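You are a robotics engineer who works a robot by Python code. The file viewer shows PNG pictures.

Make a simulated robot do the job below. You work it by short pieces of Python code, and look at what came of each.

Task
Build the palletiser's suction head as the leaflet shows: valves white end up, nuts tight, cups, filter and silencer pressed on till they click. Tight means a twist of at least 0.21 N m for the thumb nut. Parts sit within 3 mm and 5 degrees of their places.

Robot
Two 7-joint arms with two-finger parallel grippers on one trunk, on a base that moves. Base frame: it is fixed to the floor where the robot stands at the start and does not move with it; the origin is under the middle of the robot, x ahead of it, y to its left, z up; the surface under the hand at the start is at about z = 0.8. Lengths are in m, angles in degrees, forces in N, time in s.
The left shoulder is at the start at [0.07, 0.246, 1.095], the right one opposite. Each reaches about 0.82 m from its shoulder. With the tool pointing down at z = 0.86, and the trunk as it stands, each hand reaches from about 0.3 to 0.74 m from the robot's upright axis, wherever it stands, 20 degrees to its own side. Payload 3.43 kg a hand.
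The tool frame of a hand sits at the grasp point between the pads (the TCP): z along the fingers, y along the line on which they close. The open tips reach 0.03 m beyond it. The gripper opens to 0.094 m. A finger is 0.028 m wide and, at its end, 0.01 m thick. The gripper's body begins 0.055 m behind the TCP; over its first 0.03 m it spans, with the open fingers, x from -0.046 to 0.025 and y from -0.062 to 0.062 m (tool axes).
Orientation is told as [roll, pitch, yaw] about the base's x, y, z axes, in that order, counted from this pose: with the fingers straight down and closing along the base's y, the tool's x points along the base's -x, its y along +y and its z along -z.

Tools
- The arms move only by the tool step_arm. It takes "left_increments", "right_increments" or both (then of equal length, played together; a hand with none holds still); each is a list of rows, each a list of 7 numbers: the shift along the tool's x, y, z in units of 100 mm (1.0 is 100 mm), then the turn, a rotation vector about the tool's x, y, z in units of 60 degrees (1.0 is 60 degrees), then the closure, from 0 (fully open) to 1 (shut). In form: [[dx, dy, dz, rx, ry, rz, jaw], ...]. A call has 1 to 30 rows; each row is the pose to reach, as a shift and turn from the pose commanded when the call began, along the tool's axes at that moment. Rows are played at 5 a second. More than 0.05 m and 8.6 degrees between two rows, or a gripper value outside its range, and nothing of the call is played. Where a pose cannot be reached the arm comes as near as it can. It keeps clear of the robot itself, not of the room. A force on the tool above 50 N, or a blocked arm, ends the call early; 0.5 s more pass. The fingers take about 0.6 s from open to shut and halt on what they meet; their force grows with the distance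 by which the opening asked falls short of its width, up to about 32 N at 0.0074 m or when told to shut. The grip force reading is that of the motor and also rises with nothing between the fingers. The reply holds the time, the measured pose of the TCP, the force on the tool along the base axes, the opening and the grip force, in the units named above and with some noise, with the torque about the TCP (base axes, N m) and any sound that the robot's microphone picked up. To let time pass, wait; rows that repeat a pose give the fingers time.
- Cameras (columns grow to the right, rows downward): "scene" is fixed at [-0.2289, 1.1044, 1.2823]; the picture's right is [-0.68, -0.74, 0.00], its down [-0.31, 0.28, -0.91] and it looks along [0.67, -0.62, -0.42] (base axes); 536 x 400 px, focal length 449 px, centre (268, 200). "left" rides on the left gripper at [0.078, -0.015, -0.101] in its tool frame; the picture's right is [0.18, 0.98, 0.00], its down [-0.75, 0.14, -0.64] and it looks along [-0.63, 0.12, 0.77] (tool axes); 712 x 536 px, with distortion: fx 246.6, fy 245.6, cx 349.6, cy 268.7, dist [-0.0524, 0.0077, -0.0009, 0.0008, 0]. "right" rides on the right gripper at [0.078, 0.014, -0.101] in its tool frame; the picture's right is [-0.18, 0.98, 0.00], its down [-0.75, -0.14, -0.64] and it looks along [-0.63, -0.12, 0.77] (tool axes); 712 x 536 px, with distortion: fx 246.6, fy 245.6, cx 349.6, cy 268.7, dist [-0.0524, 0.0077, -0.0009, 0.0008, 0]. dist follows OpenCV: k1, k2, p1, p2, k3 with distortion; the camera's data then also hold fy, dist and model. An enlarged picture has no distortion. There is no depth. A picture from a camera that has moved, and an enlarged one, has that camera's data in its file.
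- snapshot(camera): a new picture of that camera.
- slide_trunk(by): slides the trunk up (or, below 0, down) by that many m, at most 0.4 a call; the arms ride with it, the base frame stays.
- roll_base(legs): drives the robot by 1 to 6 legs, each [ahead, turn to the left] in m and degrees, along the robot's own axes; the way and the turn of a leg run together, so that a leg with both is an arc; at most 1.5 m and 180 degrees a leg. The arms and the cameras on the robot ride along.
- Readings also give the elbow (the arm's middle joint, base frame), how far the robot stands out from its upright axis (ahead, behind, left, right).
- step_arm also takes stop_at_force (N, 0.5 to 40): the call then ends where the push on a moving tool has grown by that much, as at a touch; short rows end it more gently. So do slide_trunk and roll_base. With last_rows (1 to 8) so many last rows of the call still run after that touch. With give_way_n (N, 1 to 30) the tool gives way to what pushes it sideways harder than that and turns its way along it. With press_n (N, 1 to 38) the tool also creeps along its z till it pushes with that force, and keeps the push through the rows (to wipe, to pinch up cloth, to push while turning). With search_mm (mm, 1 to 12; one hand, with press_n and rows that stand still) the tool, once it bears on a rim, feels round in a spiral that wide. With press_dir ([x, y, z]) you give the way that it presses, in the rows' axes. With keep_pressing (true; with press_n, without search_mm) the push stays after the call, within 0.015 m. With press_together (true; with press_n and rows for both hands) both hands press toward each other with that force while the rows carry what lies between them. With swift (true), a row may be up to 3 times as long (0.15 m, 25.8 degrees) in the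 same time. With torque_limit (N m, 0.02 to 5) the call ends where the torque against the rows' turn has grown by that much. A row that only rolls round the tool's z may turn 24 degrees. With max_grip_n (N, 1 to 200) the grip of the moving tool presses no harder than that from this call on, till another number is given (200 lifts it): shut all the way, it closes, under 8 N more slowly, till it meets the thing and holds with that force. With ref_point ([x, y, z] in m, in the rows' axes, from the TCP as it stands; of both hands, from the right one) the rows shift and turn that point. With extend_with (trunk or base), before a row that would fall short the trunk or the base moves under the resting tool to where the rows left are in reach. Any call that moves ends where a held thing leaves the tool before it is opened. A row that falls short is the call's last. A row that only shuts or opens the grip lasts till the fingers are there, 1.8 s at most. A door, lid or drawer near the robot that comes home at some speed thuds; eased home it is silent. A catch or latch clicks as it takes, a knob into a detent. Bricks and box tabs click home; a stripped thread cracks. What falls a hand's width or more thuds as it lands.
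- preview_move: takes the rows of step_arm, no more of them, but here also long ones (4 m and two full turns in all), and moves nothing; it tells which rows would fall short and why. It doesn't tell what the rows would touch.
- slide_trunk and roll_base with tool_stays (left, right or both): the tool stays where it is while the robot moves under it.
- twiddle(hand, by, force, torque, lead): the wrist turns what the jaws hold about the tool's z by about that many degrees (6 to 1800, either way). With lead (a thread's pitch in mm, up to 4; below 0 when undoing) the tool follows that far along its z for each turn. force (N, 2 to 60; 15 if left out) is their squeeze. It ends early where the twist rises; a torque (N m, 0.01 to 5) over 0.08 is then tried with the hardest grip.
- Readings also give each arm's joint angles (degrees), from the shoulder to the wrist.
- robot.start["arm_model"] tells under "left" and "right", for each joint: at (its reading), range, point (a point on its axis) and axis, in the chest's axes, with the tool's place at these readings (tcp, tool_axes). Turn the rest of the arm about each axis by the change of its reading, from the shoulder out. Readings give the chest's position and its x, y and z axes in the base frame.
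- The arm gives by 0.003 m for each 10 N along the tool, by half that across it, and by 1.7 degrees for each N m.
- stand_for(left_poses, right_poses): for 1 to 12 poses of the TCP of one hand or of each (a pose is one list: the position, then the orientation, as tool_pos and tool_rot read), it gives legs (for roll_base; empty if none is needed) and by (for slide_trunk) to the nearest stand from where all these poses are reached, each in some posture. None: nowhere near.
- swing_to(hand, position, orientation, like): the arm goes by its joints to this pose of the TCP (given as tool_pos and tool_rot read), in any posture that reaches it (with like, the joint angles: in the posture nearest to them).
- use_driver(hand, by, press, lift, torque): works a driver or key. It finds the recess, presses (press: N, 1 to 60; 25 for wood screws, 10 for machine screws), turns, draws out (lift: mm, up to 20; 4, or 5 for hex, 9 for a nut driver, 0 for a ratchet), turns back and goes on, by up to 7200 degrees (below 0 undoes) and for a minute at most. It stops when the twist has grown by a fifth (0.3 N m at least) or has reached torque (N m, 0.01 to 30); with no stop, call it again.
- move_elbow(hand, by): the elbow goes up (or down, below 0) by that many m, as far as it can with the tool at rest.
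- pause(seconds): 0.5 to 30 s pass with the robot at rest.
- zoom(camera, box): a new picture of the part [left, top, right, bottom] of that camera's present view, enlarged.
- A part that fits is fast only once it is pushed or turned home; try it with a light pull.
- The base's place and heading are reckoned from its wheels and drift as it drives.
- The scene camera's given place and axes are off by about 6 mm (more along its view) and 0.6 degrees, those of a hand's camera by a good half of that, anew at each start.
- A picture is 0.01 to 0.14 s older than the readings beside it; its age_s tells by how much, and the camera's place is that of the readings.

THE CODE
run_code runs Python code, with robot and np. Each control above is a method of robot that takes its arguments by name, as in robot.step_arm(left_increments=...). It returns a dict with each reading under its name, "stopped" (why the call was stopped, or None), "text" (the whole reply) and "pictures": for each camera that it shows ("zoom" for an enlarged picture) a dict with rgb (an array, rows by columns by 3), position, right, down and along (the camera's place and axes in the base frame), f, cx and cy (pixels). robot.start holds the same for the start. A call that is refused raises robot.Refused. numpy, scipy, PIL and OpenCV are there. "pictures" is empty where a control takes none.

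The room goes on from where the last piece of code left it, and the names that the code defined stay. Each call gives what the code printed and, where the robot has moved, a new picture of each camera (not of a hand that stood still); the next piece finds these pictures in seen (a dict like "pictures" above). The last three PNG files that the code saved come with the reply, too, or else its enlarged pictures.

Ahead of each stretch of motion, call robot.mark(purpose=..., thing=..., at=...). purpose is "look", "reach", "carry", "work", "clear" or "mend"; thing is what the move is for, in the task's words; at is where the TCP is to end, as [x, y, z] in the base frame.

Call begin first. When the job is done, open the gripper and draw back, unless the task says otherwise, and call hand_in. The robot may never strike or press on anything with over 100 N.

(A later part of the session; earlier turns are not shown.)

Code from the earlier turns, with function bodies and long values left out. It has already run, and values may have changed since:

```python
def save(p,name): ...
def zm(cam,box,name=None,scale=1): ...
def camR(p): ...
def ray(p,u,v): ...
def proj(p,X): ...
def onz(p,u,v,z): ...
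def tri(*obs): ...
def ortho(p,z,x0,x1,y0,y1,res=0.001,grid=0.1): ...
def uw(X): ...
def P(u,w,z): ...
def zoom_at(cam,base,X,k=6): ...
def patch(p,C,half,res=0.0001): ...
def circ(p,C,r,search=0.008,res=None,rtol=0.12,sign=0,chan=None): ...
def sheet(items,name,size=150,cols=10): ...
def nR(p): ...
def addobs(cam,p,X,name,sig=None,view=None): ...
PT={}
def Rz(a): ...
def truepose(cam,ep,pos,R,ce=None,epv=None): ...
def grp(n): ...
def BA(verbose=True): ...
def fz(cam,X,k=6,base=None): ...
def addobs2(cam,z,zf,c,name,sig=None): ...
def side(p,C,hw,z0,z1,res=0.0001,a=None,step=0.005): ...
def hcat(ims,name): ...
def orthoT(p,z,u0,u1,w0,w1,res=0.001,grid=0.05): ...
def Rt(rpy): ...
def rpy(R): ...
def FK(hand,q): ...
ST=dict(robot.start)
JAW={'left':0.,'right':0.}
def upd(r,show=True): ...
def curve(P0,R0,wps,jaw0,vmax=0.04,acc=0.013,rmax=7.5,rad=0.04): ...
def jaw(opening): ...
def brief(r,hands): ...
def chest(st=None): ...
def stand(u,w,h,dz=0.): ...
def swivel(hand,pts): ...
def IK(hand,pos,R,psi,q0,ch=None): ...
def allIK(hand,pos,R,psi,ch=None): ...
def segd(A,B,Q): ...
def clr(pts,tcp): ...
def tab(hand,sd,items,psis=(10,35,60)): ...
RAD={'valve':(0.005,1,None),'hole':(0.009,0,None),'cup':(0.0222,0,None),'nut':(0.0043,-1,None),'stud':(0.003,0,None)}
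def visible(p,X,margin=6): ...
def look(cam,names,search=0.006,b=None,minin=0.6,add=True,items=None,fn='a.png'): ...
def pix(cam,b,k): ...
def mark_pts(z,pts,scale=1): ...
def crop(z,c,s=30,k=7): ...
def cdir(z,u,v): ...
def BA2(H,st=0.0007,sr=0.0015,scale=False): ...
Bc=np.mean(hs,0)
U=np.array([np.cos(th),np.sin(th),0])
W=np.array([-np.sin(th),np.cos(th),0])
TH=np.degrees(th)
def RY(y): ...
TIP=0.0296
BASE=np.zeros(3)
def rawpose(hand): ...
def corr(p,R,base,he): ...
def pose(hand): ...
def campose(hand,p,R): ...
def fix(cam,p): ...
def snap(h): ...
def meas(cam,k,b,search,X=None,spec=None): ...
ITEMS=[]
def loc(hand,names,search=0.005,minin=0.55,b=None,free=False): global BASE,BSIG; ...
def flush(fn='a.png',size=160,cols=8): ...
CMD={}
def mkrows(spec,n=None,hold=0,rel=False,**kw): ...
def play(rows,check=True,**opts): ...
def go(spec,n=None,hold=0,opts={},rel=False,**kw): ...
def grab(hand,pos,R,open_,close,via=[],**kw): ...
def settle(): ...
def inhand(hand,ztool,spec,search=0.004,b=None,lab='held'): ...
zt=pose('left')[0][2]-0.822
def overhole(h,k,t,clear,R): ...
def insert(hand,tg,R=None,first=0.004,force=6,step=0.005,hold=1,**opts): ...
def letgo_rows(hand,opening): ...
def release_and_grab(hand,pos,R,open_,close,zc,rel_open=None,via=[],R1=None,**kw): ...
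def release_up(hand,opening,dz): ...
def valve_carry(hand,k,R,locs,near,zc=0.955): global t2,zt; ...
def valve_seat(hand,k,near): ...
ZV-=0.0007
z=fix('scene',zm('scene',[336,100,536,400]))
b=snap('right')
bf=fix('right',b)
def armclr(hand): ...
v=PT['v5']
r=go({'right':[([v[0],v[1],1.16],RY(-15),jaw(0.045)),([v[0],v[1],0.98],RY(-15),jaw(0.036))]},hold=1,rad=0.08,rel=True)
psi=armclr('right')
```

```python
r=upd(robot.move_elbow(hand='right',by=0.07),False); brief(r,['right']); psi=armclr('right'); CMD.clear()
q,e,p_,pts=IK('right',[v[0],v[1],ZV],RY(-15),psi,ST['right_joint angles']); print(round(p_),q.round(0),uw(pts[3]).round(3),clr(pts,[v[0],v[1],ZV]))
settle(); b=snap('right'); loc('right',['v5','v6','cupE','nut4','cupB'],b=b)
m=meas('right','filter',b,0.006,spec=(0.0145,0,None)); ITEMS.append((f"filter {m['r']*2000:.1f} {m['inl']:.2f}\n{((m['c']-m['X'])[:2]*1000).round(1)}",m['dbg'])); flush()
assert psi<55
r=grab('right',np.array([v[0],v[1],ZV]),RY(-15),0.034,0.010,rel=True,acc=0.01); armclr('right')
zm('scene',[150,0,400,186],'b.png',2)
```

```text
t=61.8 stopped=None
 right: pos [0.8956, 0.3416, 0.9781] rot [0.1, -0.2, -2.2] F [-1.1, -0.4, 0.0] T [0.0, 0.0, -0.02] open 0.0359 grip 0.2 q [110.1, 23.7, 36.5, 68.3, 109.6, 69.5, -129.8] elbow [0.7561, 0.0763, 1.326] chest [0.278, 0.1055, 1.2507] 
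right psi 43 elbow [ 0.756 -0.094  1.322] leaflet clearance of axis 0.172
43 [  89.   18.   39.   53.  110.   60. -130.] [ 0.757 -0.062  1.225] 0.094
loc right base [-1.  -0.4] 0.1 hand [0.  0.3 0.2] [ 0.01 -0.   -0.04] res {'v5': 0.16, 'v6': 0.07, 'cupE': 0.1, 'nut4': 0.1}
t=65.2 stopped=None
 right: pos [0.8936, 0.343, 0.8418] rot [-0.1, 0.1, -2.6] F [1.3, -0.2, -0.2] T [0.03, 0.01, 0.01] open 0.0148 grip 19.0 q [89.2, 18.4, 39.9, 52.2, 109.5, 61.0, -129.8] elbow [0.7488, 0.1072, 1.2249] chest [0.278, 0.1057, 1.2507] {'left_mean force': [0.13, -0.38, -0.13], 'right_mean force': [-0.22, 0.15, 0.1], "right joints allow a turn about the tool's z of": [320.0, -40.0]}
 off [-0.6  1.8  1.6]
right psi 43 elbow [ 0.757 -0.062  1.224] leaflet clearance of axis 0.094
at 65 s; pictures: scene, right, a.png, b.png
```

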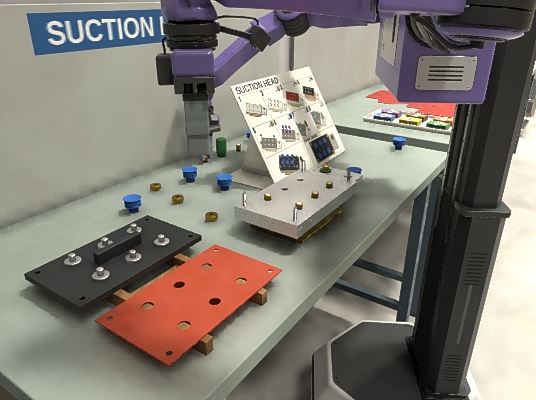

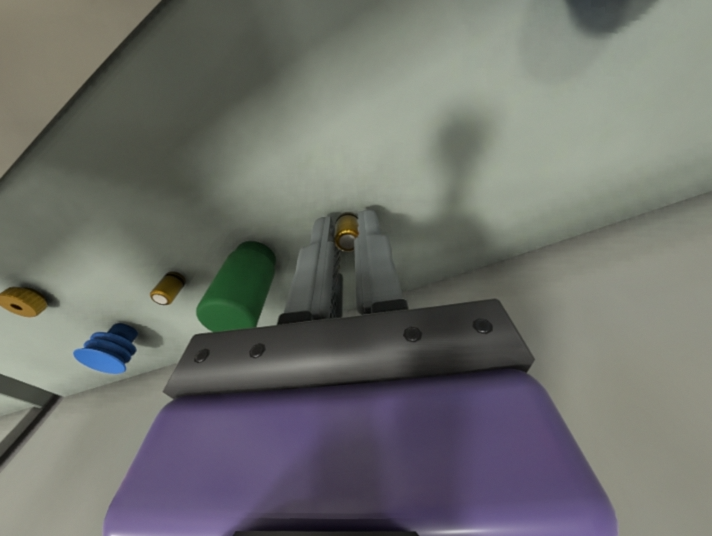

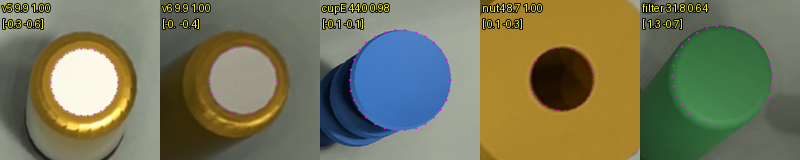

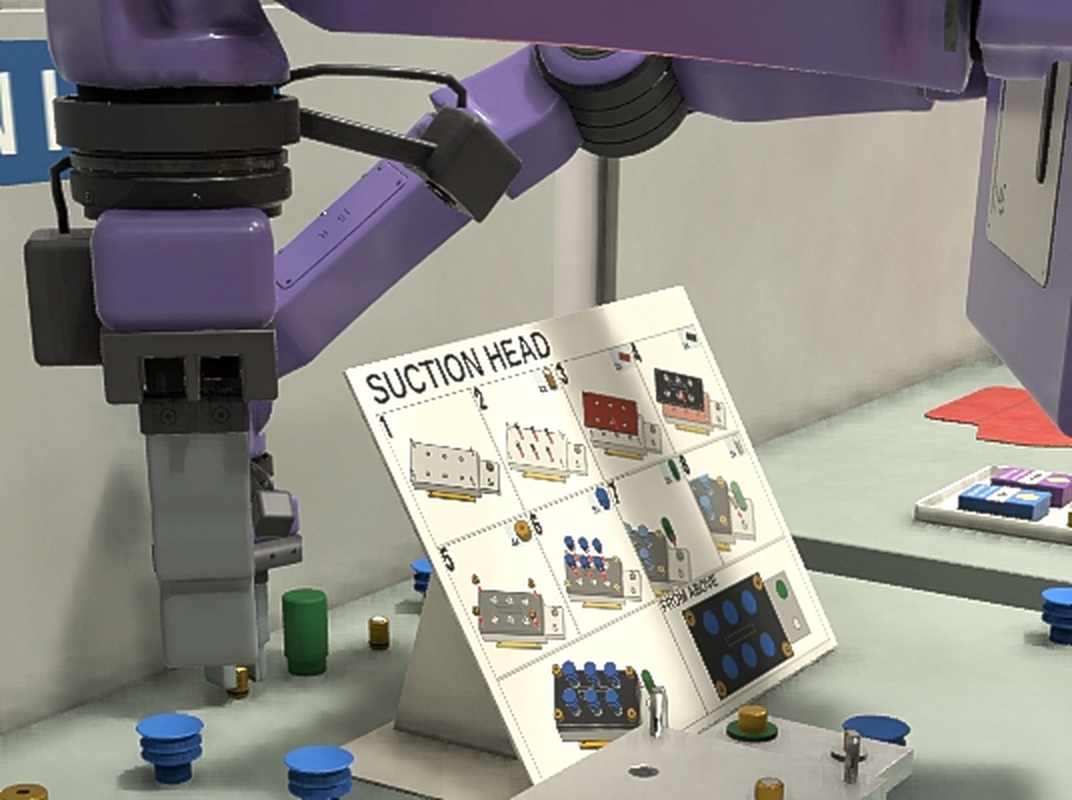

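```python
def valve_carry2(hand,k,R,locs,near,zc=1.16):
    global zt
    b=snap(hand); loc(hand,locs,b=b)
    zt=pose(hand)[0][2]-0.822; t=inhand(hand,zt,RAD['valve'],b=b)
    assert abs(t[0])<0.004 and 0.013<ST[hand+'_opening']<0.017
    tg=overhole(hand,k,t,0.009,R); p,R0=pose(hand)
    robot.mark(purpose='carry',thing='valve',at=[float(x) for x in tg-[0,0,0.021]])
    go({hand:[([p[0],p[1],zc],R0,JAW[hand]),([tg[0],tg[1],zc],R,JAW[hand]),(tg,R,JAW[hand])]},hold=2,rad=0.09,vmax=0.046,acc=0.016)
    armclr(hand)
    return valve_seat(hand,k,near)
e=valve_carry2('right','hfm',RY(-15),['v6','cupE','nut4'],['hfr','v1','v2','v4'])
```

```text
loc right base [-1.1 -0.6] 0.07 hand [-0.1 -0.1  0.5] [-0.03  0.   -0.01] res {'v6': 0.06, 'cupE': 0.05, 'nut4': 0.2}
held [-1.29 -0.45 20.31] dia 9.98 0.83
t=70.5 stopped=None
 right: pos [0.4665, 0.4156, 0.9187] rot [-0.1, 0.1, -2.6] F [0.3, 1.1, 0.2] T [0.01, -0.04, 0.03] open 0.0148 grip 18.7 q [110.6, -15.0, 50.2, 94.5, 99.5, 53.7, -56.6] elbow [0.6259, 0.2184, 1.3343] chest [0.2776, 0.1055, 1.2521] {'left_mean force': [-0.15, -0.08, -0.07], 'right_mean force': [0.2, 0.48, -0.74], "right joints allow a turn about the tool's z of": [130.0, -110.0]}
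right psi 44 elbow [0.657 0.077 1.331] leaflet clearance of axis 0.159
loc right base [-1.3 -0.6] 0.03 hand [-0.1  0.  -2.2] [-0.   -0.03 -0.03] res {'hfm': 0.11, 'hfr': 0.3, 'v1': 0.6, 'v2': 0.4, 'v4': 0.23}
held [ 1.75 -1.09 20.32] dia 9.78 0.3
valve - hole [-5.41  0.5   9.5 ]
Traceback (most recent call last):
  File "code39", line 12, in <module>
    e=valve_carry2('right','hfm',RY(-15),['v6','cupE','nut4'],['hfr','v1','v2','v4'])
  File "code39", line 11, in valve_carry2
    return valve_seat(hand,k,near)
  File "code31", line 23, in valve_seat
    p,R=pose(hand); e=p+R@(t2+[0,0,0.024])-PT[k]; print('valve - hole',(e*1000).round(2)); assert np.linalg.norm(e[:2])<0.005
                                                                                                  ^^^^^^^^^^^^^^^^^^^^^^^^^^^
AssertionError
at 70 s; pictures: scene, right, 382_zoom.png, 383_zoom.png, 384_zoom.png
```

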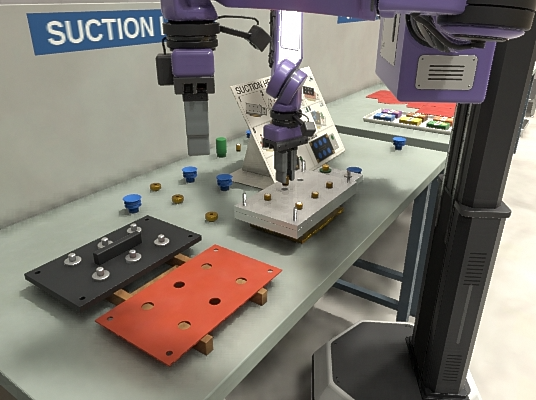

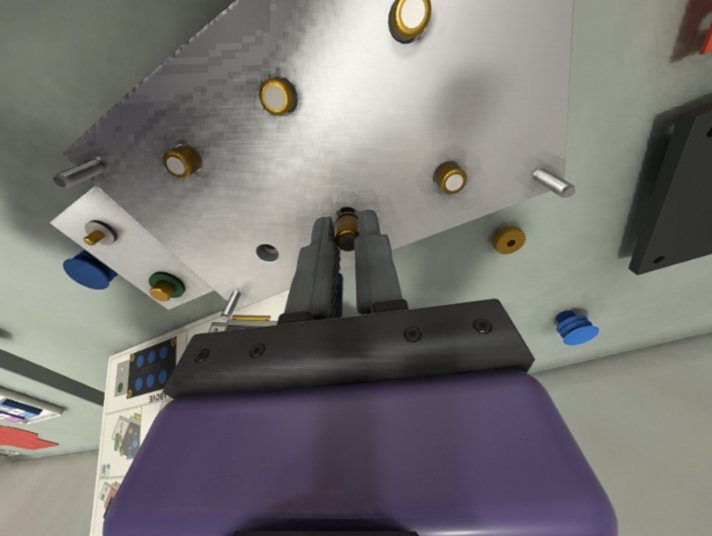

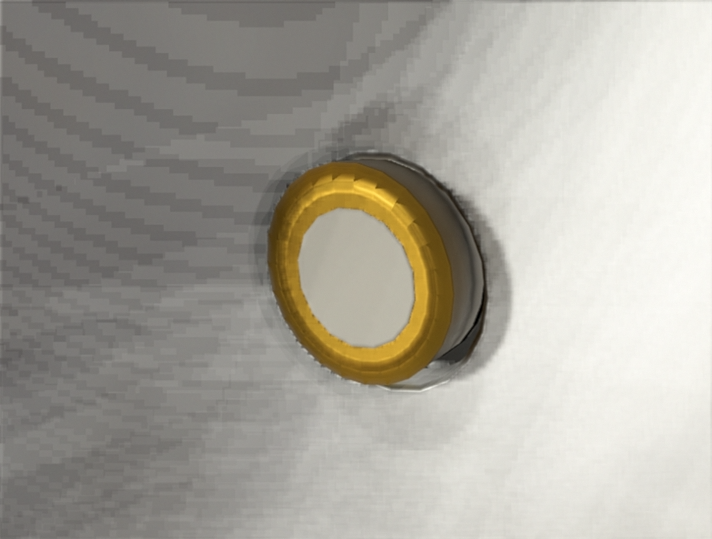

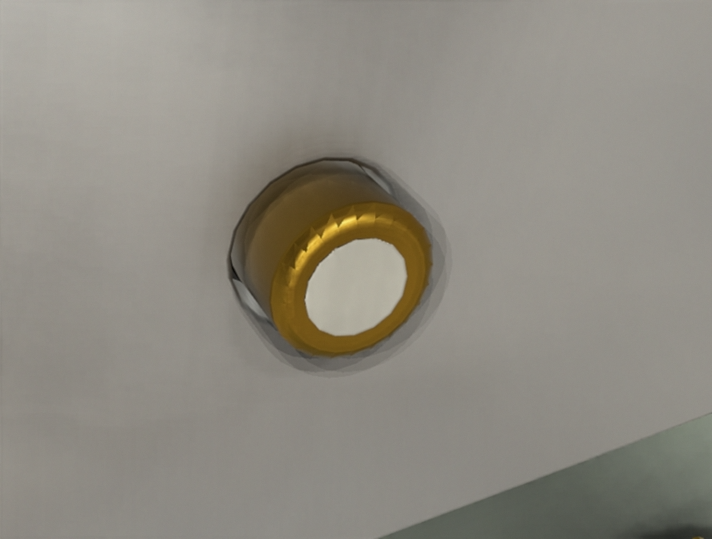

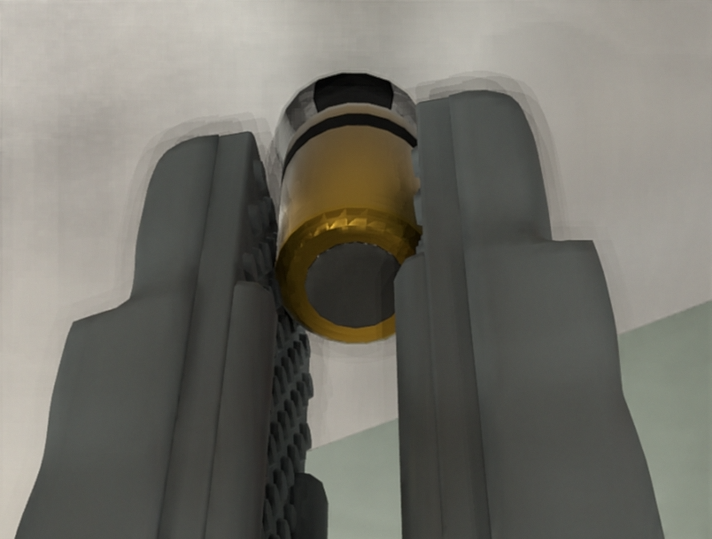

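```python
flush()
_inhand=inhand
def inhand(hand,ztool,spec,search=0.004,b=None,lab='held'):
    if spec is RAD['valve']: spec=(0.005,0,[1,0,-1])
    return _inhand(hand,ztool,spec,search,b,lab)
t=inhand('right',zt,RAD['valve'])
assert abs(t[0]+0.0013)<0.0006
e=valve_seat('right','hfm',['hfr','v1','v2','v4'])
```

```text
held [-1.31 -0.43 20.31] dia 10.05 0.8
loc right base [-1.4 -0.6] 0.01 hand [-0.   0.  -2.2] [-0.   -0.03 -0.02] res {'hfm': 0.13, 'hfr': 0.32, 'v1': 0.56, 'v2': 0.41, 'v4': 0.25}
held [-1.31 -0.44 20.31] dia 10.05 0.8
valve - hole [-2.33  1.02  9.53]
t=72.1 stopped=None
 right: pos [0.4701, 0.4163, 0.8971] rot [-0.3, 0.2, -2.7] F [-1.0, -0.6, -0.4] T [-0.08, 0.04, -0.01] open 0.0148 grip 18.9 q [105.7, -14.1, 49.8, 92.6, 94.6, 54.8, -56.0] elbow [0.6321, 0.2242, 1.3085] chest [0.2775, 0.1051, 1.2517] {"right joints allow a turn about the tool's z of": [230.0, -110.0]}
 off [ 1.3  1.7 -0.1]
loc right base [-1.2 -1.2] -0.0 hand [ 0.1 -0.4 -1.1] [-0.01 -0.03 -0.  ] res {'hfr': 0.32, 'v1': 0.49, 'v2': 0.4, 'v4': 0.26}
held [-1.32 -0.43 20.31] dia 10.08 0.8
SEATED? valve - hole [  1.57   0.48 -10.96]
at 72 s; pictures: scene, right, a.png
```

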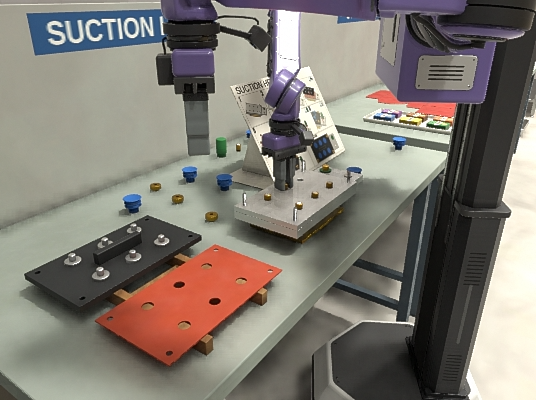

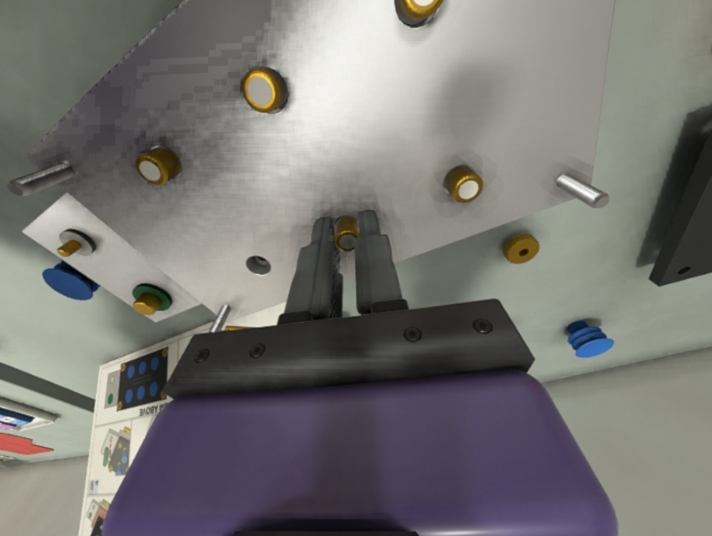

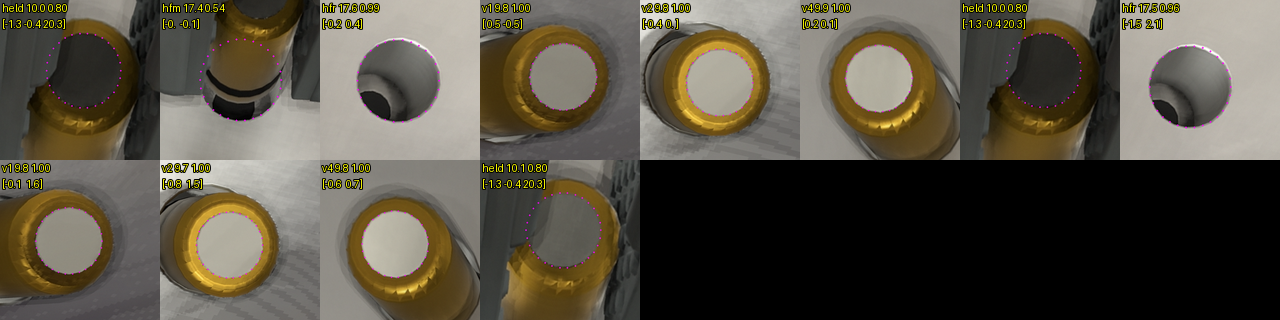

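```python
def release_and_go(hand,opening,wps,hold=1,**kw):
    JAW[hand]=jaw(opening); rr=letgo_rows(hand,opening)+mkrows({hand:wps},hold=hold,rel=True,**kw)[hand+'_increments']
    return play({hand+'_increments':rr})
v=PT['v6'].copy(); p,R=pose('right'); robot.mark(purpose='reach',thing='valve',at=[v[0],v[1],ZV])
J=jaw(0.034)
r=release_and_go('right',0.034,[([p[0],p[1],1.15],R,J),([v[0],v[1],1.15],RY(-15),J),([v[0],v[1],0.95],RY(-15),J)],hold=2,rad=0.09,vmax=0.046,acc=0.016)
PT['v5']=PT['hfm']+[0,0,0.012]
psi=armclr('right')
q,e,p_,pts=IK('right',[v[0],v[1],ZV],RY(-15),psi,ST['right_joint angles']); c=clr(pts,[v[0],v[1],ZV]); print(round(p_),q.round(0),uw(pts[3]).round(3),c)
loc('right',['v6','cupE','nut4'])
assert c>0.088
r=grab('right',np.array([v[0],v[1],ZV-0.0005]),RY(-15),0.034,0.010,rel=True,acc=0.01); armclr('right')
e=valve_carry2('right','hfr',RY(-15),['cupE','nut4'],['v5','v1','v2','v4'])
```

```text
t=77.6 stopped=None
 right: pos [0.9126, 0.1989, 0.9485] rot [0.0, 0.1, -2.1] F [-0.6, -0.7, -0.8] T [-0.01, -0.02, -0.01] open 0.0337 grip 0.0 q [113.3, 50.7, 37.0, 88.3, 90.3, 67.1, -128.5] elbow [0.7797, -0.0534, 1.3128] chest [0.2775, 0.1051, 1.254] {'left_mean force': [0.31, 0.26, 0.49], 'right_mean force': [0.75, 0.1, -0.12], "right joints allow a turn about the tool's z of": [300.0, -40.0]}
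right psi 55 elbow [ 0.748 -0.228  1.31 ] leaflet clearance of axis 0.156
55 [  93.   48.   46.   78.   87.   58. -126.] [ 0.76  -0.207  1.243] 0.095
loc right base [-0.1 -0.7] 0.08 hand [ 0.5  0.3 -0.5] [ 0.03 -0.02  0.01] res {'v6': 0.09, 'cupE': 0.03, 'nut4': 0.24}
t=80.4 stopped=None
 right: pos [0.9123, 0.1946, 0.8435] rot [-0.1, 0.1, -2.1] F [-0.3, 0.5, 0.4] T [-0.02, 0.04, -0.01] open 0.0147 grip 19.1 q [96.0, 45.8, 40.2, 78.5, 92.7, 54.8, -125.9] elbow [0.7857, -0.0248, 1.2564] chest [0.2774, 0.1051, 1.254] {'left_mean force': [0.21, 0.08, -0.04], 'right_mean force': [0.2, -0.08, 0.09], "right joints allow a turn about the tool's z of": [300.0, -40.0]}
 off [1.5 0.4 3.1]
right psi 51 elbow [ 0.761 -0.199  1.254] leaflet clearance of axis 0.099
loc right base [-0.9 -0.4] 0.07 hand [-0.4  0.2 -0.5] [ 0.02  0.   -0.01] res {'nut4': 0.1}
held [-0.55 -0.33 20.99] dia 10.11 0.74
t=85.7 stopped=None
 right: pos [0.4834, 0.3471, 0.9189] rot [-0.1, 0.1, -2.7] F [0.4, 0.4, -0.1] T [-0.02, -0.01, 0.02] open 0.0147 grip 19.4 q [113.8, -5.9, 49.2, 111.5, 89.2, 49.9, -44.9] elbow [0.6584, 0.1915, 1.3504] chest [0.2784, 0.1056, 1.2522] {'left_mean force': [0.21, -0.16, 0.31], 'right_mean force': [0.29, 0.27, -0.52], "right joints allow a turn about the tool's z of": [220.0, -120.0]}
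right psi 45 elbow [0.686 0.041 1.35 ] leaflet clearance of axis 0.133
loc right base [-1.1 -0.2] 0.04 hand [-0.2  0.1 -0.9] [-0.   -0.02 -0.03] res {'hfr': 0.3, 'v5': 0.35, 'v1': 0.49, 'v2': 0.39, 'v4': 0.25}
held [-0.7  -0.36 20.99] dia 10.05 0.81
valve - hole [-1.4   1.43 10.39]
t=87.4 stopped=None
 right: pos [0.4857, 0.3457, 0.897] rot [-0.1, 0.1, -2.7] F [0.2, 0.4, -0.2] T [-0.02, 0.04, 0.02] open 0.0147 grip 19.1 q [110.9, -7.3, 46.9, 109.6, 87.0, 47.9, -43.0] elbow [0.6586, 0.1989, 1.3322] chest [0.2784, 0.1056, 1.2523] {"right joints allow a turn about the tool's z of": [320.0, -120.0]}
 off [0.9 0.  0.5]
loc right base [-1.7  0.1] -0.0 hand [-0.3  0.2 -1.5] [ 0.   -0.01 -0.03] res {'v5': 0.36, 'v1': 0.28, 'v4': 0.1}
held [-0.7  -0.37 20.99] dia 10.05 0.82
SEATED? valve - hole [  0.1    0.31 -12.2 ]
at 87 s; pictures: scene, right, a.png
```

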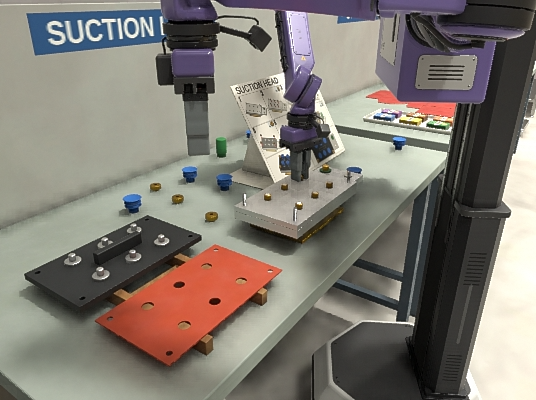

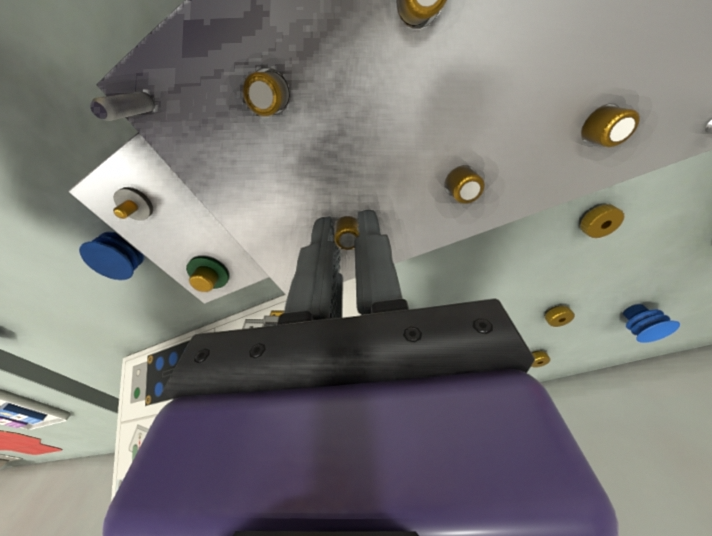

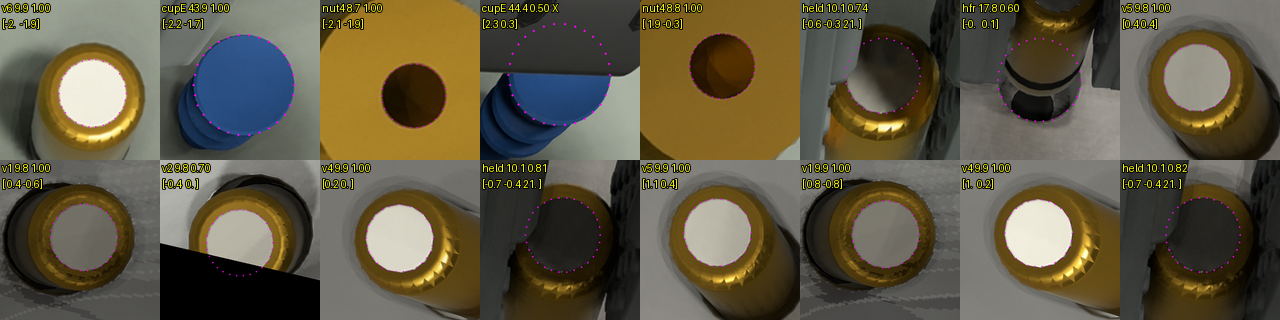

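```python
PT['v6']=PT['hfr']+[0,0,0.012]
Gc=np.mean([PT[k] for k in('gnl','gnr','gfl','gfr')],0); print(uw(Gc),uw(Bc))
SEED={'left':[140,45,25,110,-45,-75,70],'right':[120,20,60,90,90,80,-70]}
for sd in((0.14,0.36,0,0.16),(0.14,0.36,0,0.06)):
    tab('left',sd,[('gpick',(0.479,0.83,0.849),90),('gplace',(0.509,0.45,0.893),90),('gpick',(0.479,0.83,0.849),-90),('gplace',(0.509,0.45,0.893),-90),('plate',(0.68,0.68,0.87),90),('plate',(0.68,0.68,0.87),0),('pplace',(0.509,0.3,0.91),0)],psis=(35,80))
    tab('right',sd,[('gpick',(0.479,0.53,0.849),-90),('gplace',(0.509,0.15,0.893),-90)],psis=(35,80))
z,zf=fz('scene',Bc-0.076*U+0.136*W,6); orthoT(zf,0.8627,0.42,0.47,0.40,0.45,0.0001,0.005).save('a.png')
b=snap('left'); z,zf=fz('left',Gc+0.076*U-0.136*W,6,base=b); loc('left',['gnr','gfr','gnl','gfr2','gnl2','nut1'],b=b); ITEMS.clear(); zf=fix('left',z)
orthoT(zf,0.8257,0.52,0.57,0.53,0.58,0.0001,0.005).save('b.png')
z,zf=fz('left',P(0.68,0.68,0.835),2.2,base=b); orthoT(zf,0.835,0.58,0.78,0.52,0.84,0.0003,0.02).save('c.png')
```

```text
[0.4788 0.6796 0.8257] [0.5086 0.2995 0.8627]
-- left (0.14, 0.36, 0, 0.16)
gpick   yaw90 psi  35 err  0.0 [139.  63. -14. 109. -75. -34. 122.] elbow [0.31 0.87 1.33] leaf 0.636
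gpick   yaw90 psi  61 err  0.0 [170.  84. -32. 109. -85. -57. 127.] elbow [0.24 0.9  1.26] leaf 0.636
gplace  yaw90 psi  17 err  0.0 [125.  -8.  23. 117. -53. -20. 172.] elbow [0.46 0.56 1.4 ] leaf 0.281
gplace  yaw90 psi  17 err  0.1 [125.  -7.  23. 117. -53. -20. 172.] elbow [0.46 0.56 1.4 ] leaf 0.281
gpick   yaw-90 psi  63 err  0.0 [  1.  94. 139. 109. -85. -59. -53.] elbow [0.23 0.9  1.26] leaf 0.636
gpick   yaw-90 psi  80 err  0.0 [131. 102.  17. 109. -89. -74. -52.] elbow [0.19 0.89 1.2 ] leaf 0.636
gplace  yaw-90 psi  35 err  0.0 [118.   7.  32. 117. -72. -36.   9.] elbow [0.48 0.63 1.37] leaf 0.281
gplace  yaw-90 psi  80 err  0.0 [ 86.  35.  64. 117. -85. -79.  18.] elbow [0.46 0.75 1.22] leaf 0.281
plate   yaw90 psi  35 err  0.0 [107.  32.  24.  81. -42. -47. 126.] elbow [0.46 0.75 1.3 ] leaf 0.465
plate   yaw90 psi  64 err  0.2 [ 91.  47.  56.  81. -65. -67. 140.] elbow [0.42 0.8  1.24] leaf 0.465
plate   yaw0 psi  35 err  0.0 [107.  32.  24.  81. -42. -47.  36.] elbow [0.46 0.75 1.3 ] leaf 0.465
plate   yaw0 psi  76 err  0.1 [ 79.  51.  74.  81. -72. -76.  53.] elbow [0.41 0.81 1.21] leaf 0.465
pplace  yaw0 psi  35 err  0.0 [115. -14.  43.  98. -49. -45.  98.] elbow [0.47 0.52 1.35] leaf 0.183
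pplace  yaw0 psi  80 err  0.0 [ 86.   7.  69.  98. -74. -82. 117.] elbow [0.5  0.61 1.22] leaf 0.183
-- right (0.14, 0.36, 0, 0.16)
gpick   yaw-90 psi  63 err  0.0 [ 87. -23.  54.  72.  81.  66. -15.] elbow [0.47 0.25 1.22] leaf 0.337
gpick   yaw-90 psi  80 err  0.0 [ 77. -18.  64.  72.  63.  77. -18.] elbow [0.47 0.23 1.18] leaf 0.317
gplace  yaw-90 psi  35 err  0.0 [123.  27.  19. 124.  81.  35. -20.] elbow [ 0.45 -0.01  1.37] leaf 0.154
gplace  yaw-90 psi  80 err  0.0 [ 86.  60.  63. 124.  47.  78. -43.] elbow [ 0.38 -0.12  1.23] leaf 0.154
-- left (0.14, 0.36, 0, 0.06)
gpick   yaw90 psi  35 err  0.0 [166.  53. -31. 119. -58. -41. 113.] elbow [0.27 0.85 1.3 ] leaf 0.636
gpick   yaw90 psi  40 err  0.0 [170.  57. -32. 119. -62. -46. 117.] elbow [0.26 0.86 1.29] leaf 0.636
gplace  yaw90 psi  28 err  0.0 [138.   9.  33. 125. -46. -40. 172.] elbow [0.42 0.63 1.35] leaf 0.281
gplace  yaw90 psi  28 err  0.1 [138.   9.  33. 125. -46. -40. 172.] elbow [0.42 0.63 1.35] leaf 0.281
gpick   yaw-90 psi  68 err  0.0 [ 39. 105. 114. 119. -72. -73. -52.] elbow [0.19 0.89 1.2 ] leaf 0.636
gpick   yaw-90 psi  82 err  0.0 [ 92. 104.  68. 119. -75. -87. -48.] elbow [0.17 0.89 1.14] leaf 0.636
gplace  yaw-90 psi  35 err  0.0 [134.  14.  36. 125. -52. -45.  -2.] elbow [0.43 0.66 1.33] leaf 0.281
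gplace  yaw-90 psi  80 err  0.0 [ 96.  39.  71. 125. -68. -90.  21.] elbow [0.45 0.77 1.17] leaf 0.281
plate   yaw90 psi  35 err  0.0 [124.  33.  19.  90. -35. -56. 127.] elbow [0.43 0.76 1.27] leaf 0.465
plate   yaw90 psi  73 err  0.1 [ 98.  55.  64.  90. -61. -84. 147.] elbow [0.4  0.83 1.17] leaf 0.465
plate   yaw0 psi  35 err  0.0 [124.  33.  19.  90. -35. -56.  37.] elbow [0.43 0.76 1.27] leaf 0.465
plate   yaw0 psi  78 err  0.0 [ 92.  56.  72.  90. -63. -88.  59.] elbow [0.39 0.83 1.15] leaf 0.465
pplace  yaw0 psi  35 err  0.0 [128.  -7.  51. 104. -37. -55.  95.] elbow [0.45 0.55 1.31] leaf 0.183
pplace  yaw0 psi  80 err  0.0 [ 94.  10.  78. 104. -61. -93. 121.] elbow [0.5  0.63 1.17] leaf 0.183
-- right (0.14, 0.36, 0, 0.06)
gpick   yaw-90 psi  48 err  0.0 [109. -23.  57.  83. 101.  64. -16.] elbow [0.46 0.25 1.22] leaf 0.342
gpick   yaw-90 psi  80 err  0.0 [ 88. -13.  73.  83.  64.  88. -19.] elbow [0.48 0.21 1.13] leaf 0.284
gplace  yaw-90 psi  35 err  0.0 [144.  29.  18. 132. 100.  43. -40.] elbow [ 0.38 -0.02  1.34] leaf 0.154
gplace  yaw-90 psi  80 err  0.0 [103.  64.  63. 132.  57.  89. -49.] elbow [ 0.36 -0.14  1.17] leaf 0.154
loc left base [-1.7 -0.5] 0.06 hand [ 0.  -0.4 -0. ] [-0.02 -0.    0.04] res {'gnr': 0.09, 'gfr': 0.03, 'gnl': 0.17, 'gfr2': 0.09, 'gnl2': 0.06, 'nut1': 0.12}
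at 87 s; pictures: a.png, b.png, c.png
```

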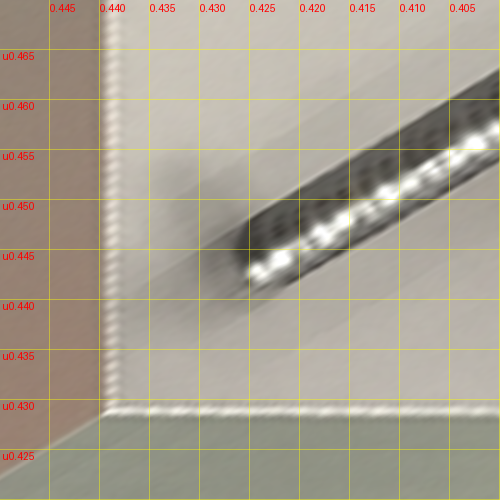

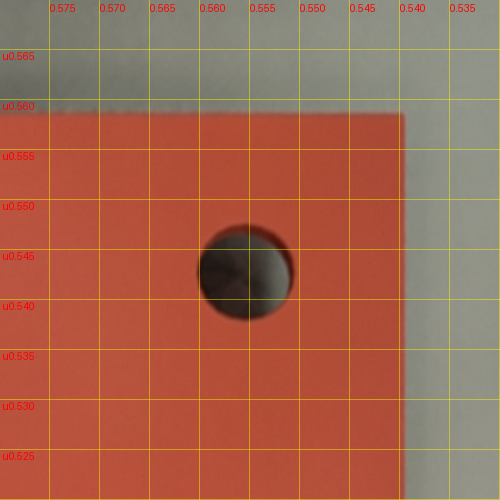

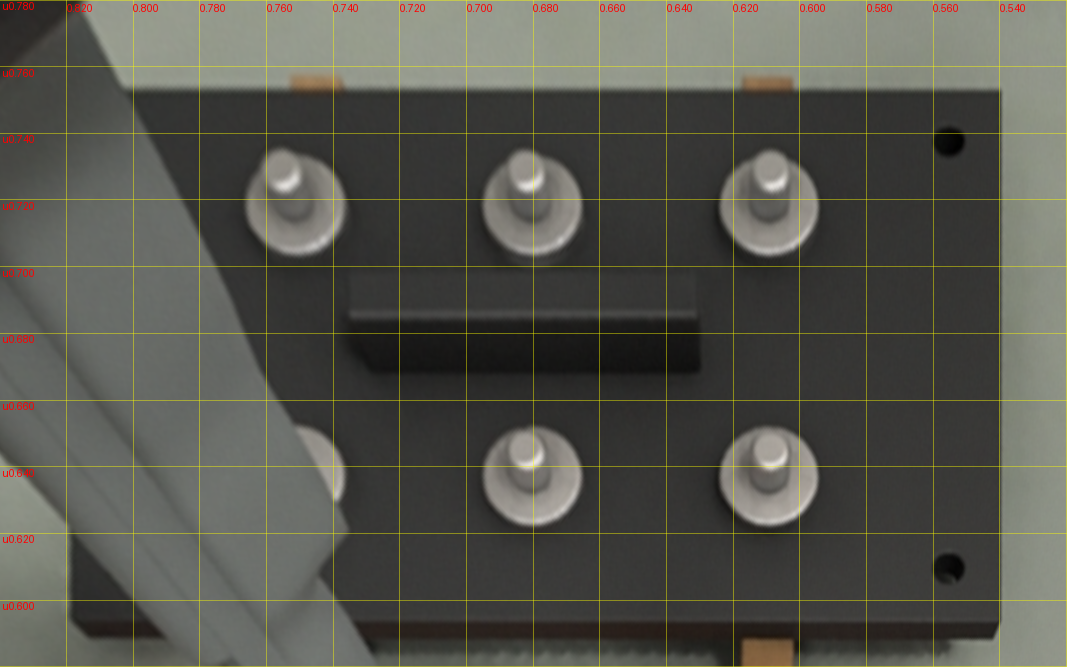

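```python
def robot_pose():
    c,Q=chest(); p,R=corr(c,Q,BASE,np.zeros(6)); return p,np.degrees(np.arctan2(R[1,0],R[0,0]))
def rf(x,y,z):
    p,h=robot_pose(); v_=Rz(np.radians(h))@[x,y,0]; return np.array([p[0]+v_[0],p[1]+v_[1],z])
def where(): p,h=robot_pose(); print('stand',uw(p).round(4),'heading',round(h-TH,2)); return uw(p),h-TH
_,hd=where()
JG=jaw(0.06); p,R=pose('right'); JAW['right']=jaw(0.034)
tl,tr=rf(0.339,0.455,1.0),rf(0.339,0.105,1.0)
rows=mkrows({'right':[(p+[0,0,0.07],R,jaw(0.034)),(tr,RY(hd-90),JG)],'left':[(tl,RY(hd-90),JG)]},rel=True,rad=0.03)
rows['right_increments']=letgo_rows('right',0.034)+rows['right_increments']; rows['left_increments']=[[0.,0,0,0,0,0,JAW['left']]]+rows['left_increments']
robot.mark(purpose='reach',thing='gasket',at=[float(x) for x in Gc+[0,0,0.023]-0.154*W])
r=play(rows); print(r['stands out'])
z,zf=fz('scene',Bc+[0,0,0.01],4); save(z,'b.png')
r=upd(robot.roll_base(legs=[[-0.15,0],[0,63],[0.43,0],[0,-93]]),False); brief(r,['left','right']); CMD.clear(); where()
```

```text
stand [0.2934 0.041  1.2523] heading 29.85
t=92.0 stopped=None
 right: pos [0.4573, 0.4133, 1.0028] rot [-0.1, 0.0, -46.9] F [0.7, 0.2, 0.0] T [0.02, 0.02, 0.0] open 0.0599 grip 0.0 q [119.1, -9.2, 59.4, 100.2, 101.2, 63.2, -15.7] elbow [0.634, 0.1944, 1.3765]
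 left: pos [0.2195, 0.672, 1.0015] rot [0.2, 0.0, -47.1] F [-0.1, -0.9, -0.5] T [-0.01, 0.01, 0.01] open 0.0596 grip 0.1 q [143.3, 120.1, 38.4, 124.1, -66.6, -126.3, -31.7] elbow [-0.0581, 0.4855, 1.1349] chest [0.2771, 0.1071, 1.2538] {"left joints allow a turn about the tool's z of": [160.0, -210.0], "right joints allow a turn about the tool's z of": [150.0, -150.0]}
[0.408, 0.272, 0.577, 0.309]
t=102.3 stopped=None
 left: pos [0.2629, 0.9449, 1.0011] rot [0.1, -0.1, -75.0] F [0.1, -0.6, -0.4] T [-0.02, -0.03, -0.01] open 0.0596 grip 0.1 q [143.2, 119.8, 38.3, 124.0, -66.6, -125.9, -32.2] elbow [-0.0672, 0.9065, 1.1379]
 right: pos [0.355, 0.605, 1.0012] rot [-0.2, -0.1, -74.7] F [1.0, -0.5, 0.4] T [-0.03, -0.01, 0.03] open 0.0599 grip 0.2 q [119.1, -9.2, 59.4, 100.2, 101.1, 63.2, -15.1] elbow [0.4136, 0.3305, 1.3788] chest [0.0546, 0.416, 1.2536] 
stand [0.1435 0.3931 1.2536] heading 2.48
at 102 s; pictures: scene, right, left, b.png
```

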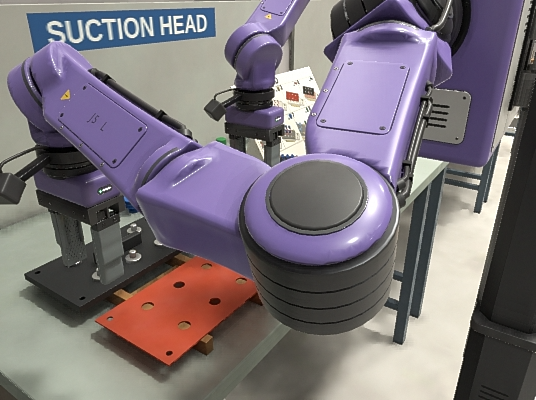

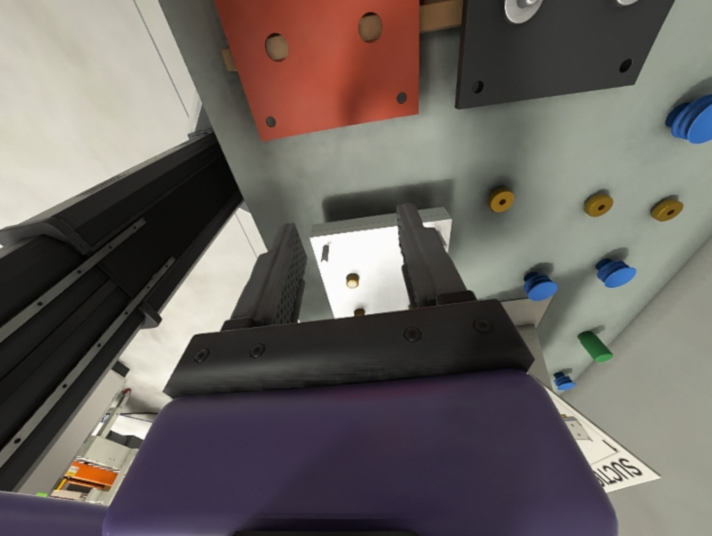

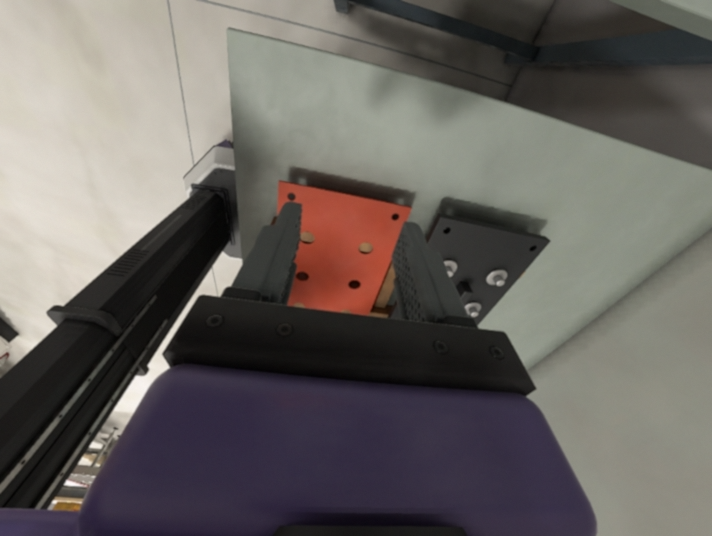

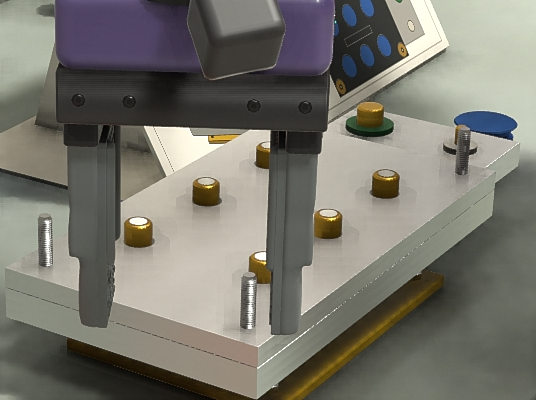

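```python
settle(); b=snap('right'); bl=snap('left')
loc('right',['gnr','gfr','gnr2','gfr2','nut1','nut2','nut3','cupB','cupC'],search=0.02,free=True,b=b); ITEMS.clear()
loc('right',['gnr','gfr','gnr2','gfr2','nut1','nut2','nut3','cupB','cupC','v3'],search=0.004,free=True,b=b)
loc('left',['gnl','gfl','gnl2','gfl2','gnm2','gfm2'],search=0.006,b=bl)
PC=P(0.674,0.6795,0.8355)
for a,sa in(('n',-1),('f',1)):
    for b_,sb in(('r',-1),('l',1)): PT['p'+a+b_]=PC+sa*0.064*U+sb*0.124*W
_grp=grp
def grp(n): return 'plate' if n[0]=='p' and len(n)==3 else _grp(n)
RAD['plate']=(0.0047,0,None)
PM={}
for k in('pnr','pfr','pnl','pfl'):
    for cam,bb in(('right',b),('left',bl),('scene',None)):
        if cam!='scene' and (cam=='right')!=(k[2]=='r'): continue
        bb=bb or snap('scene'); m=meas(cam,k,bb,0.008)
        if m: ITEMS.append((f"{k} {cam} {m['r']*2000:.1f} {m['inl']:.2f}\n{((m['c']-m['X'])[:2]*1000).round(1)}",m['dbg'])); PM[k,cam]=(m,fix(cam,bb)['position'])
flush(); where()
```

```text
loc right base [ 3.2 -4.5] -0.7 hand [ 0.  -0.   0.5] [ 0.02  0.02 -0.  ] res {'gnr': 0.3, 'gfr': 0.24, 'gnr2': 0.08, 'gfr2': 0.08, 'nut1': 0.07, 'nut2': 0.01, 'nut3': 0.11, 'cupB': 0.11, 'cupC': 0.09}
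loc right base [ 3.2 -4.5] -0.69 hand [0.  0.  0.3] [0.03 0.01 0.  ] res {'gnr': 0.44, 'gfr': 0.2, 'gnr2': 0.14, 'gfr2': 0.09, 'nut1': 0.04, 'nut2': 0.09, 'nut3': 0.11, 'cupB': 0.11, 'cupC': 0.11, 'v3': 0.56}
loc left base [ 3.2 -4.6] -0.69 hand [-0.1 -0.1 -0.6] [-0.    0.02 -0.01] res {'gnl': 0.3, 'gfl': 0.13, 'gnl2': 0.2, 'gfl2': 0.14, 'gnm2': 0.54, 'gfm2': 0.42}
stand [0.1489 0.3925 1.2536] heading 1.72
at 103 s; pictures: scene, a.png
```

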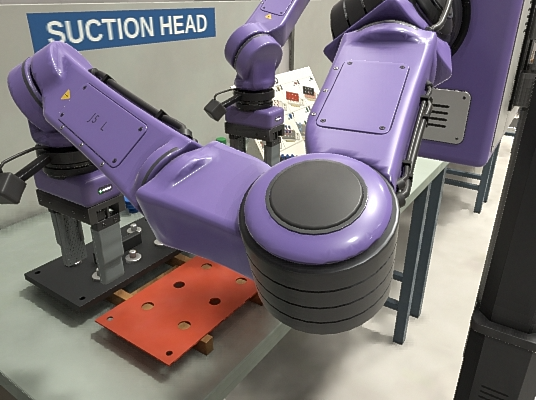

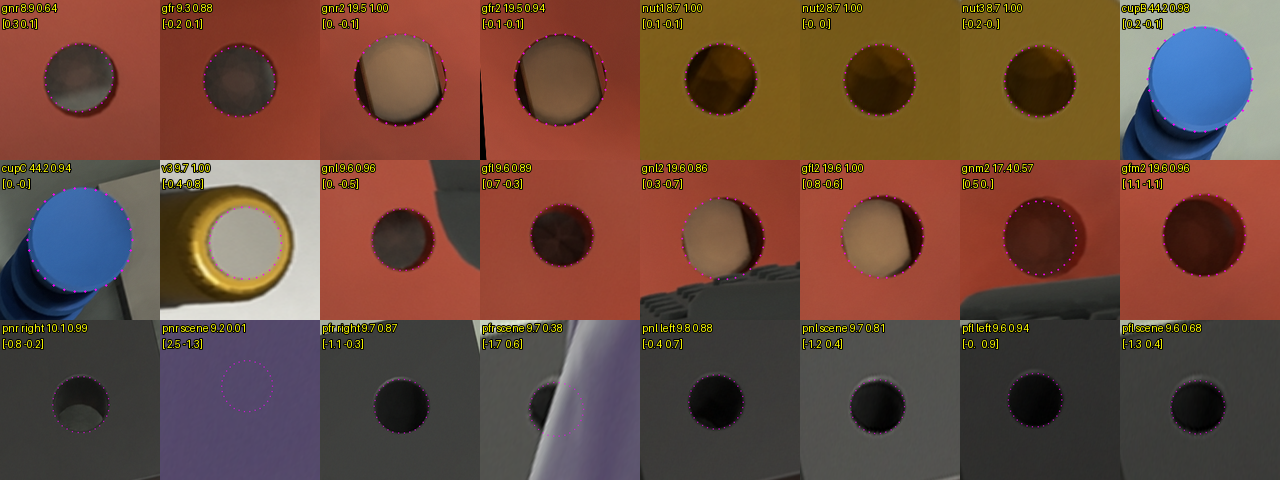

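```python
RG=RY(-90); ZG=0.8232-0.005+TIP
def ends(C,z,gap=0.): 
    return {'left':np.array([C[0],C[1],z])+(0.1535+gap)*W,'right':np.array([C[0],C[1],z])-(0.1535+gap)*W}
e0=ends(Gc,ZG,0.006); e1=ends(Gc,ZG+0.095); e2=ends(Bc,ZG+0.095); e3=ends(Bc,ZG+0.046)
pv=mkrows({h:[(e0[h]+[0,0,0.04],RG,JG),(e0[h],RG,JG),(e1[h],RG,JG),(e2[h],RG,JG),(e3[h],RG,JG)] for h in('left','right')},n=30,rel=True,rad=0.01)
print(robot.preview_move(**pv)['text'])
r=go({h:[(e0[h]+[0,0,0.05],RG,JG),(e0[h],RG,JG)] for h in('left','right')},rel=True,hold=2,acc=0.01)
b=snap('right'); bl=snap('left')
loc('right',['gnr','gfr','gnr2','gfr2','pnr','pfr'][:4]+['nut1','nut2'],b=b); loc('left',['gnl','gfl','gnl2','gfl2'],b=bl); flush()
for h in('left','right'): print(h,((uw(pose(h)[0])-uw(e0[h]))*1000).round(1),rpy(pose(h)[1])-[0,0,TH])
```

```text
every row is in reach
t=104.8 stopped=None
 left: pos [0.2727, 0.9268, 0.8483] rot [0.0, 0.2, -76.4] F [-0.8, -0.3, 0.9] T [0.0, 0.0, -0.02] open 0.0596 grip 0.1 q [151.9, 127.5, 11.3, 112.6, -97.0, -102.2, -48.7] elbow [-0.0567, 0.8787, 1.0887]
 right: pos [0.3478, 0.617, 0.8474] rot [0.1, 0.0, -76.4] F [0.4, -0.8, 0.4] T [0.0, 0.01, 0.0] open 0.0599 grip 0.1 q [91.1, -15.0, 52.2, 85.6, 78.2, 61.0, -6.1] elbow [0.4246, 0.358, 1.2394] chest [0.0549, 0.4157, 1.2534] {'left_mean force': [0.05, -0.64, -0.26], 'right_mean force': [-0.12, 0.62, -0.03], "left joints allow a turn about the tool's z of": [120.0, -220.0], "right joints allow a turn about the tool's z of": [230.0, -160.0]}
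loc right base [ 2.5 -4.7] -0.7 hand [-0.5 -0.  -0.3] [ 0.01  0.01 -0.03] res {'gnr': 0.14, 'gfr': 0.09, 'gnr2': 0.07, 'gfr2': 0.05, 'nut1': 0.06}
loc: nothing found
left [ 0.2 -0.5 -0.1] [ -0.0241   0.2012 -89.8958]
right [ 0.5 -0.1 -0.7] [  0.0962   0.0069 -89.9176]
at 105 s; pictures: scene, right, left, a.png
```

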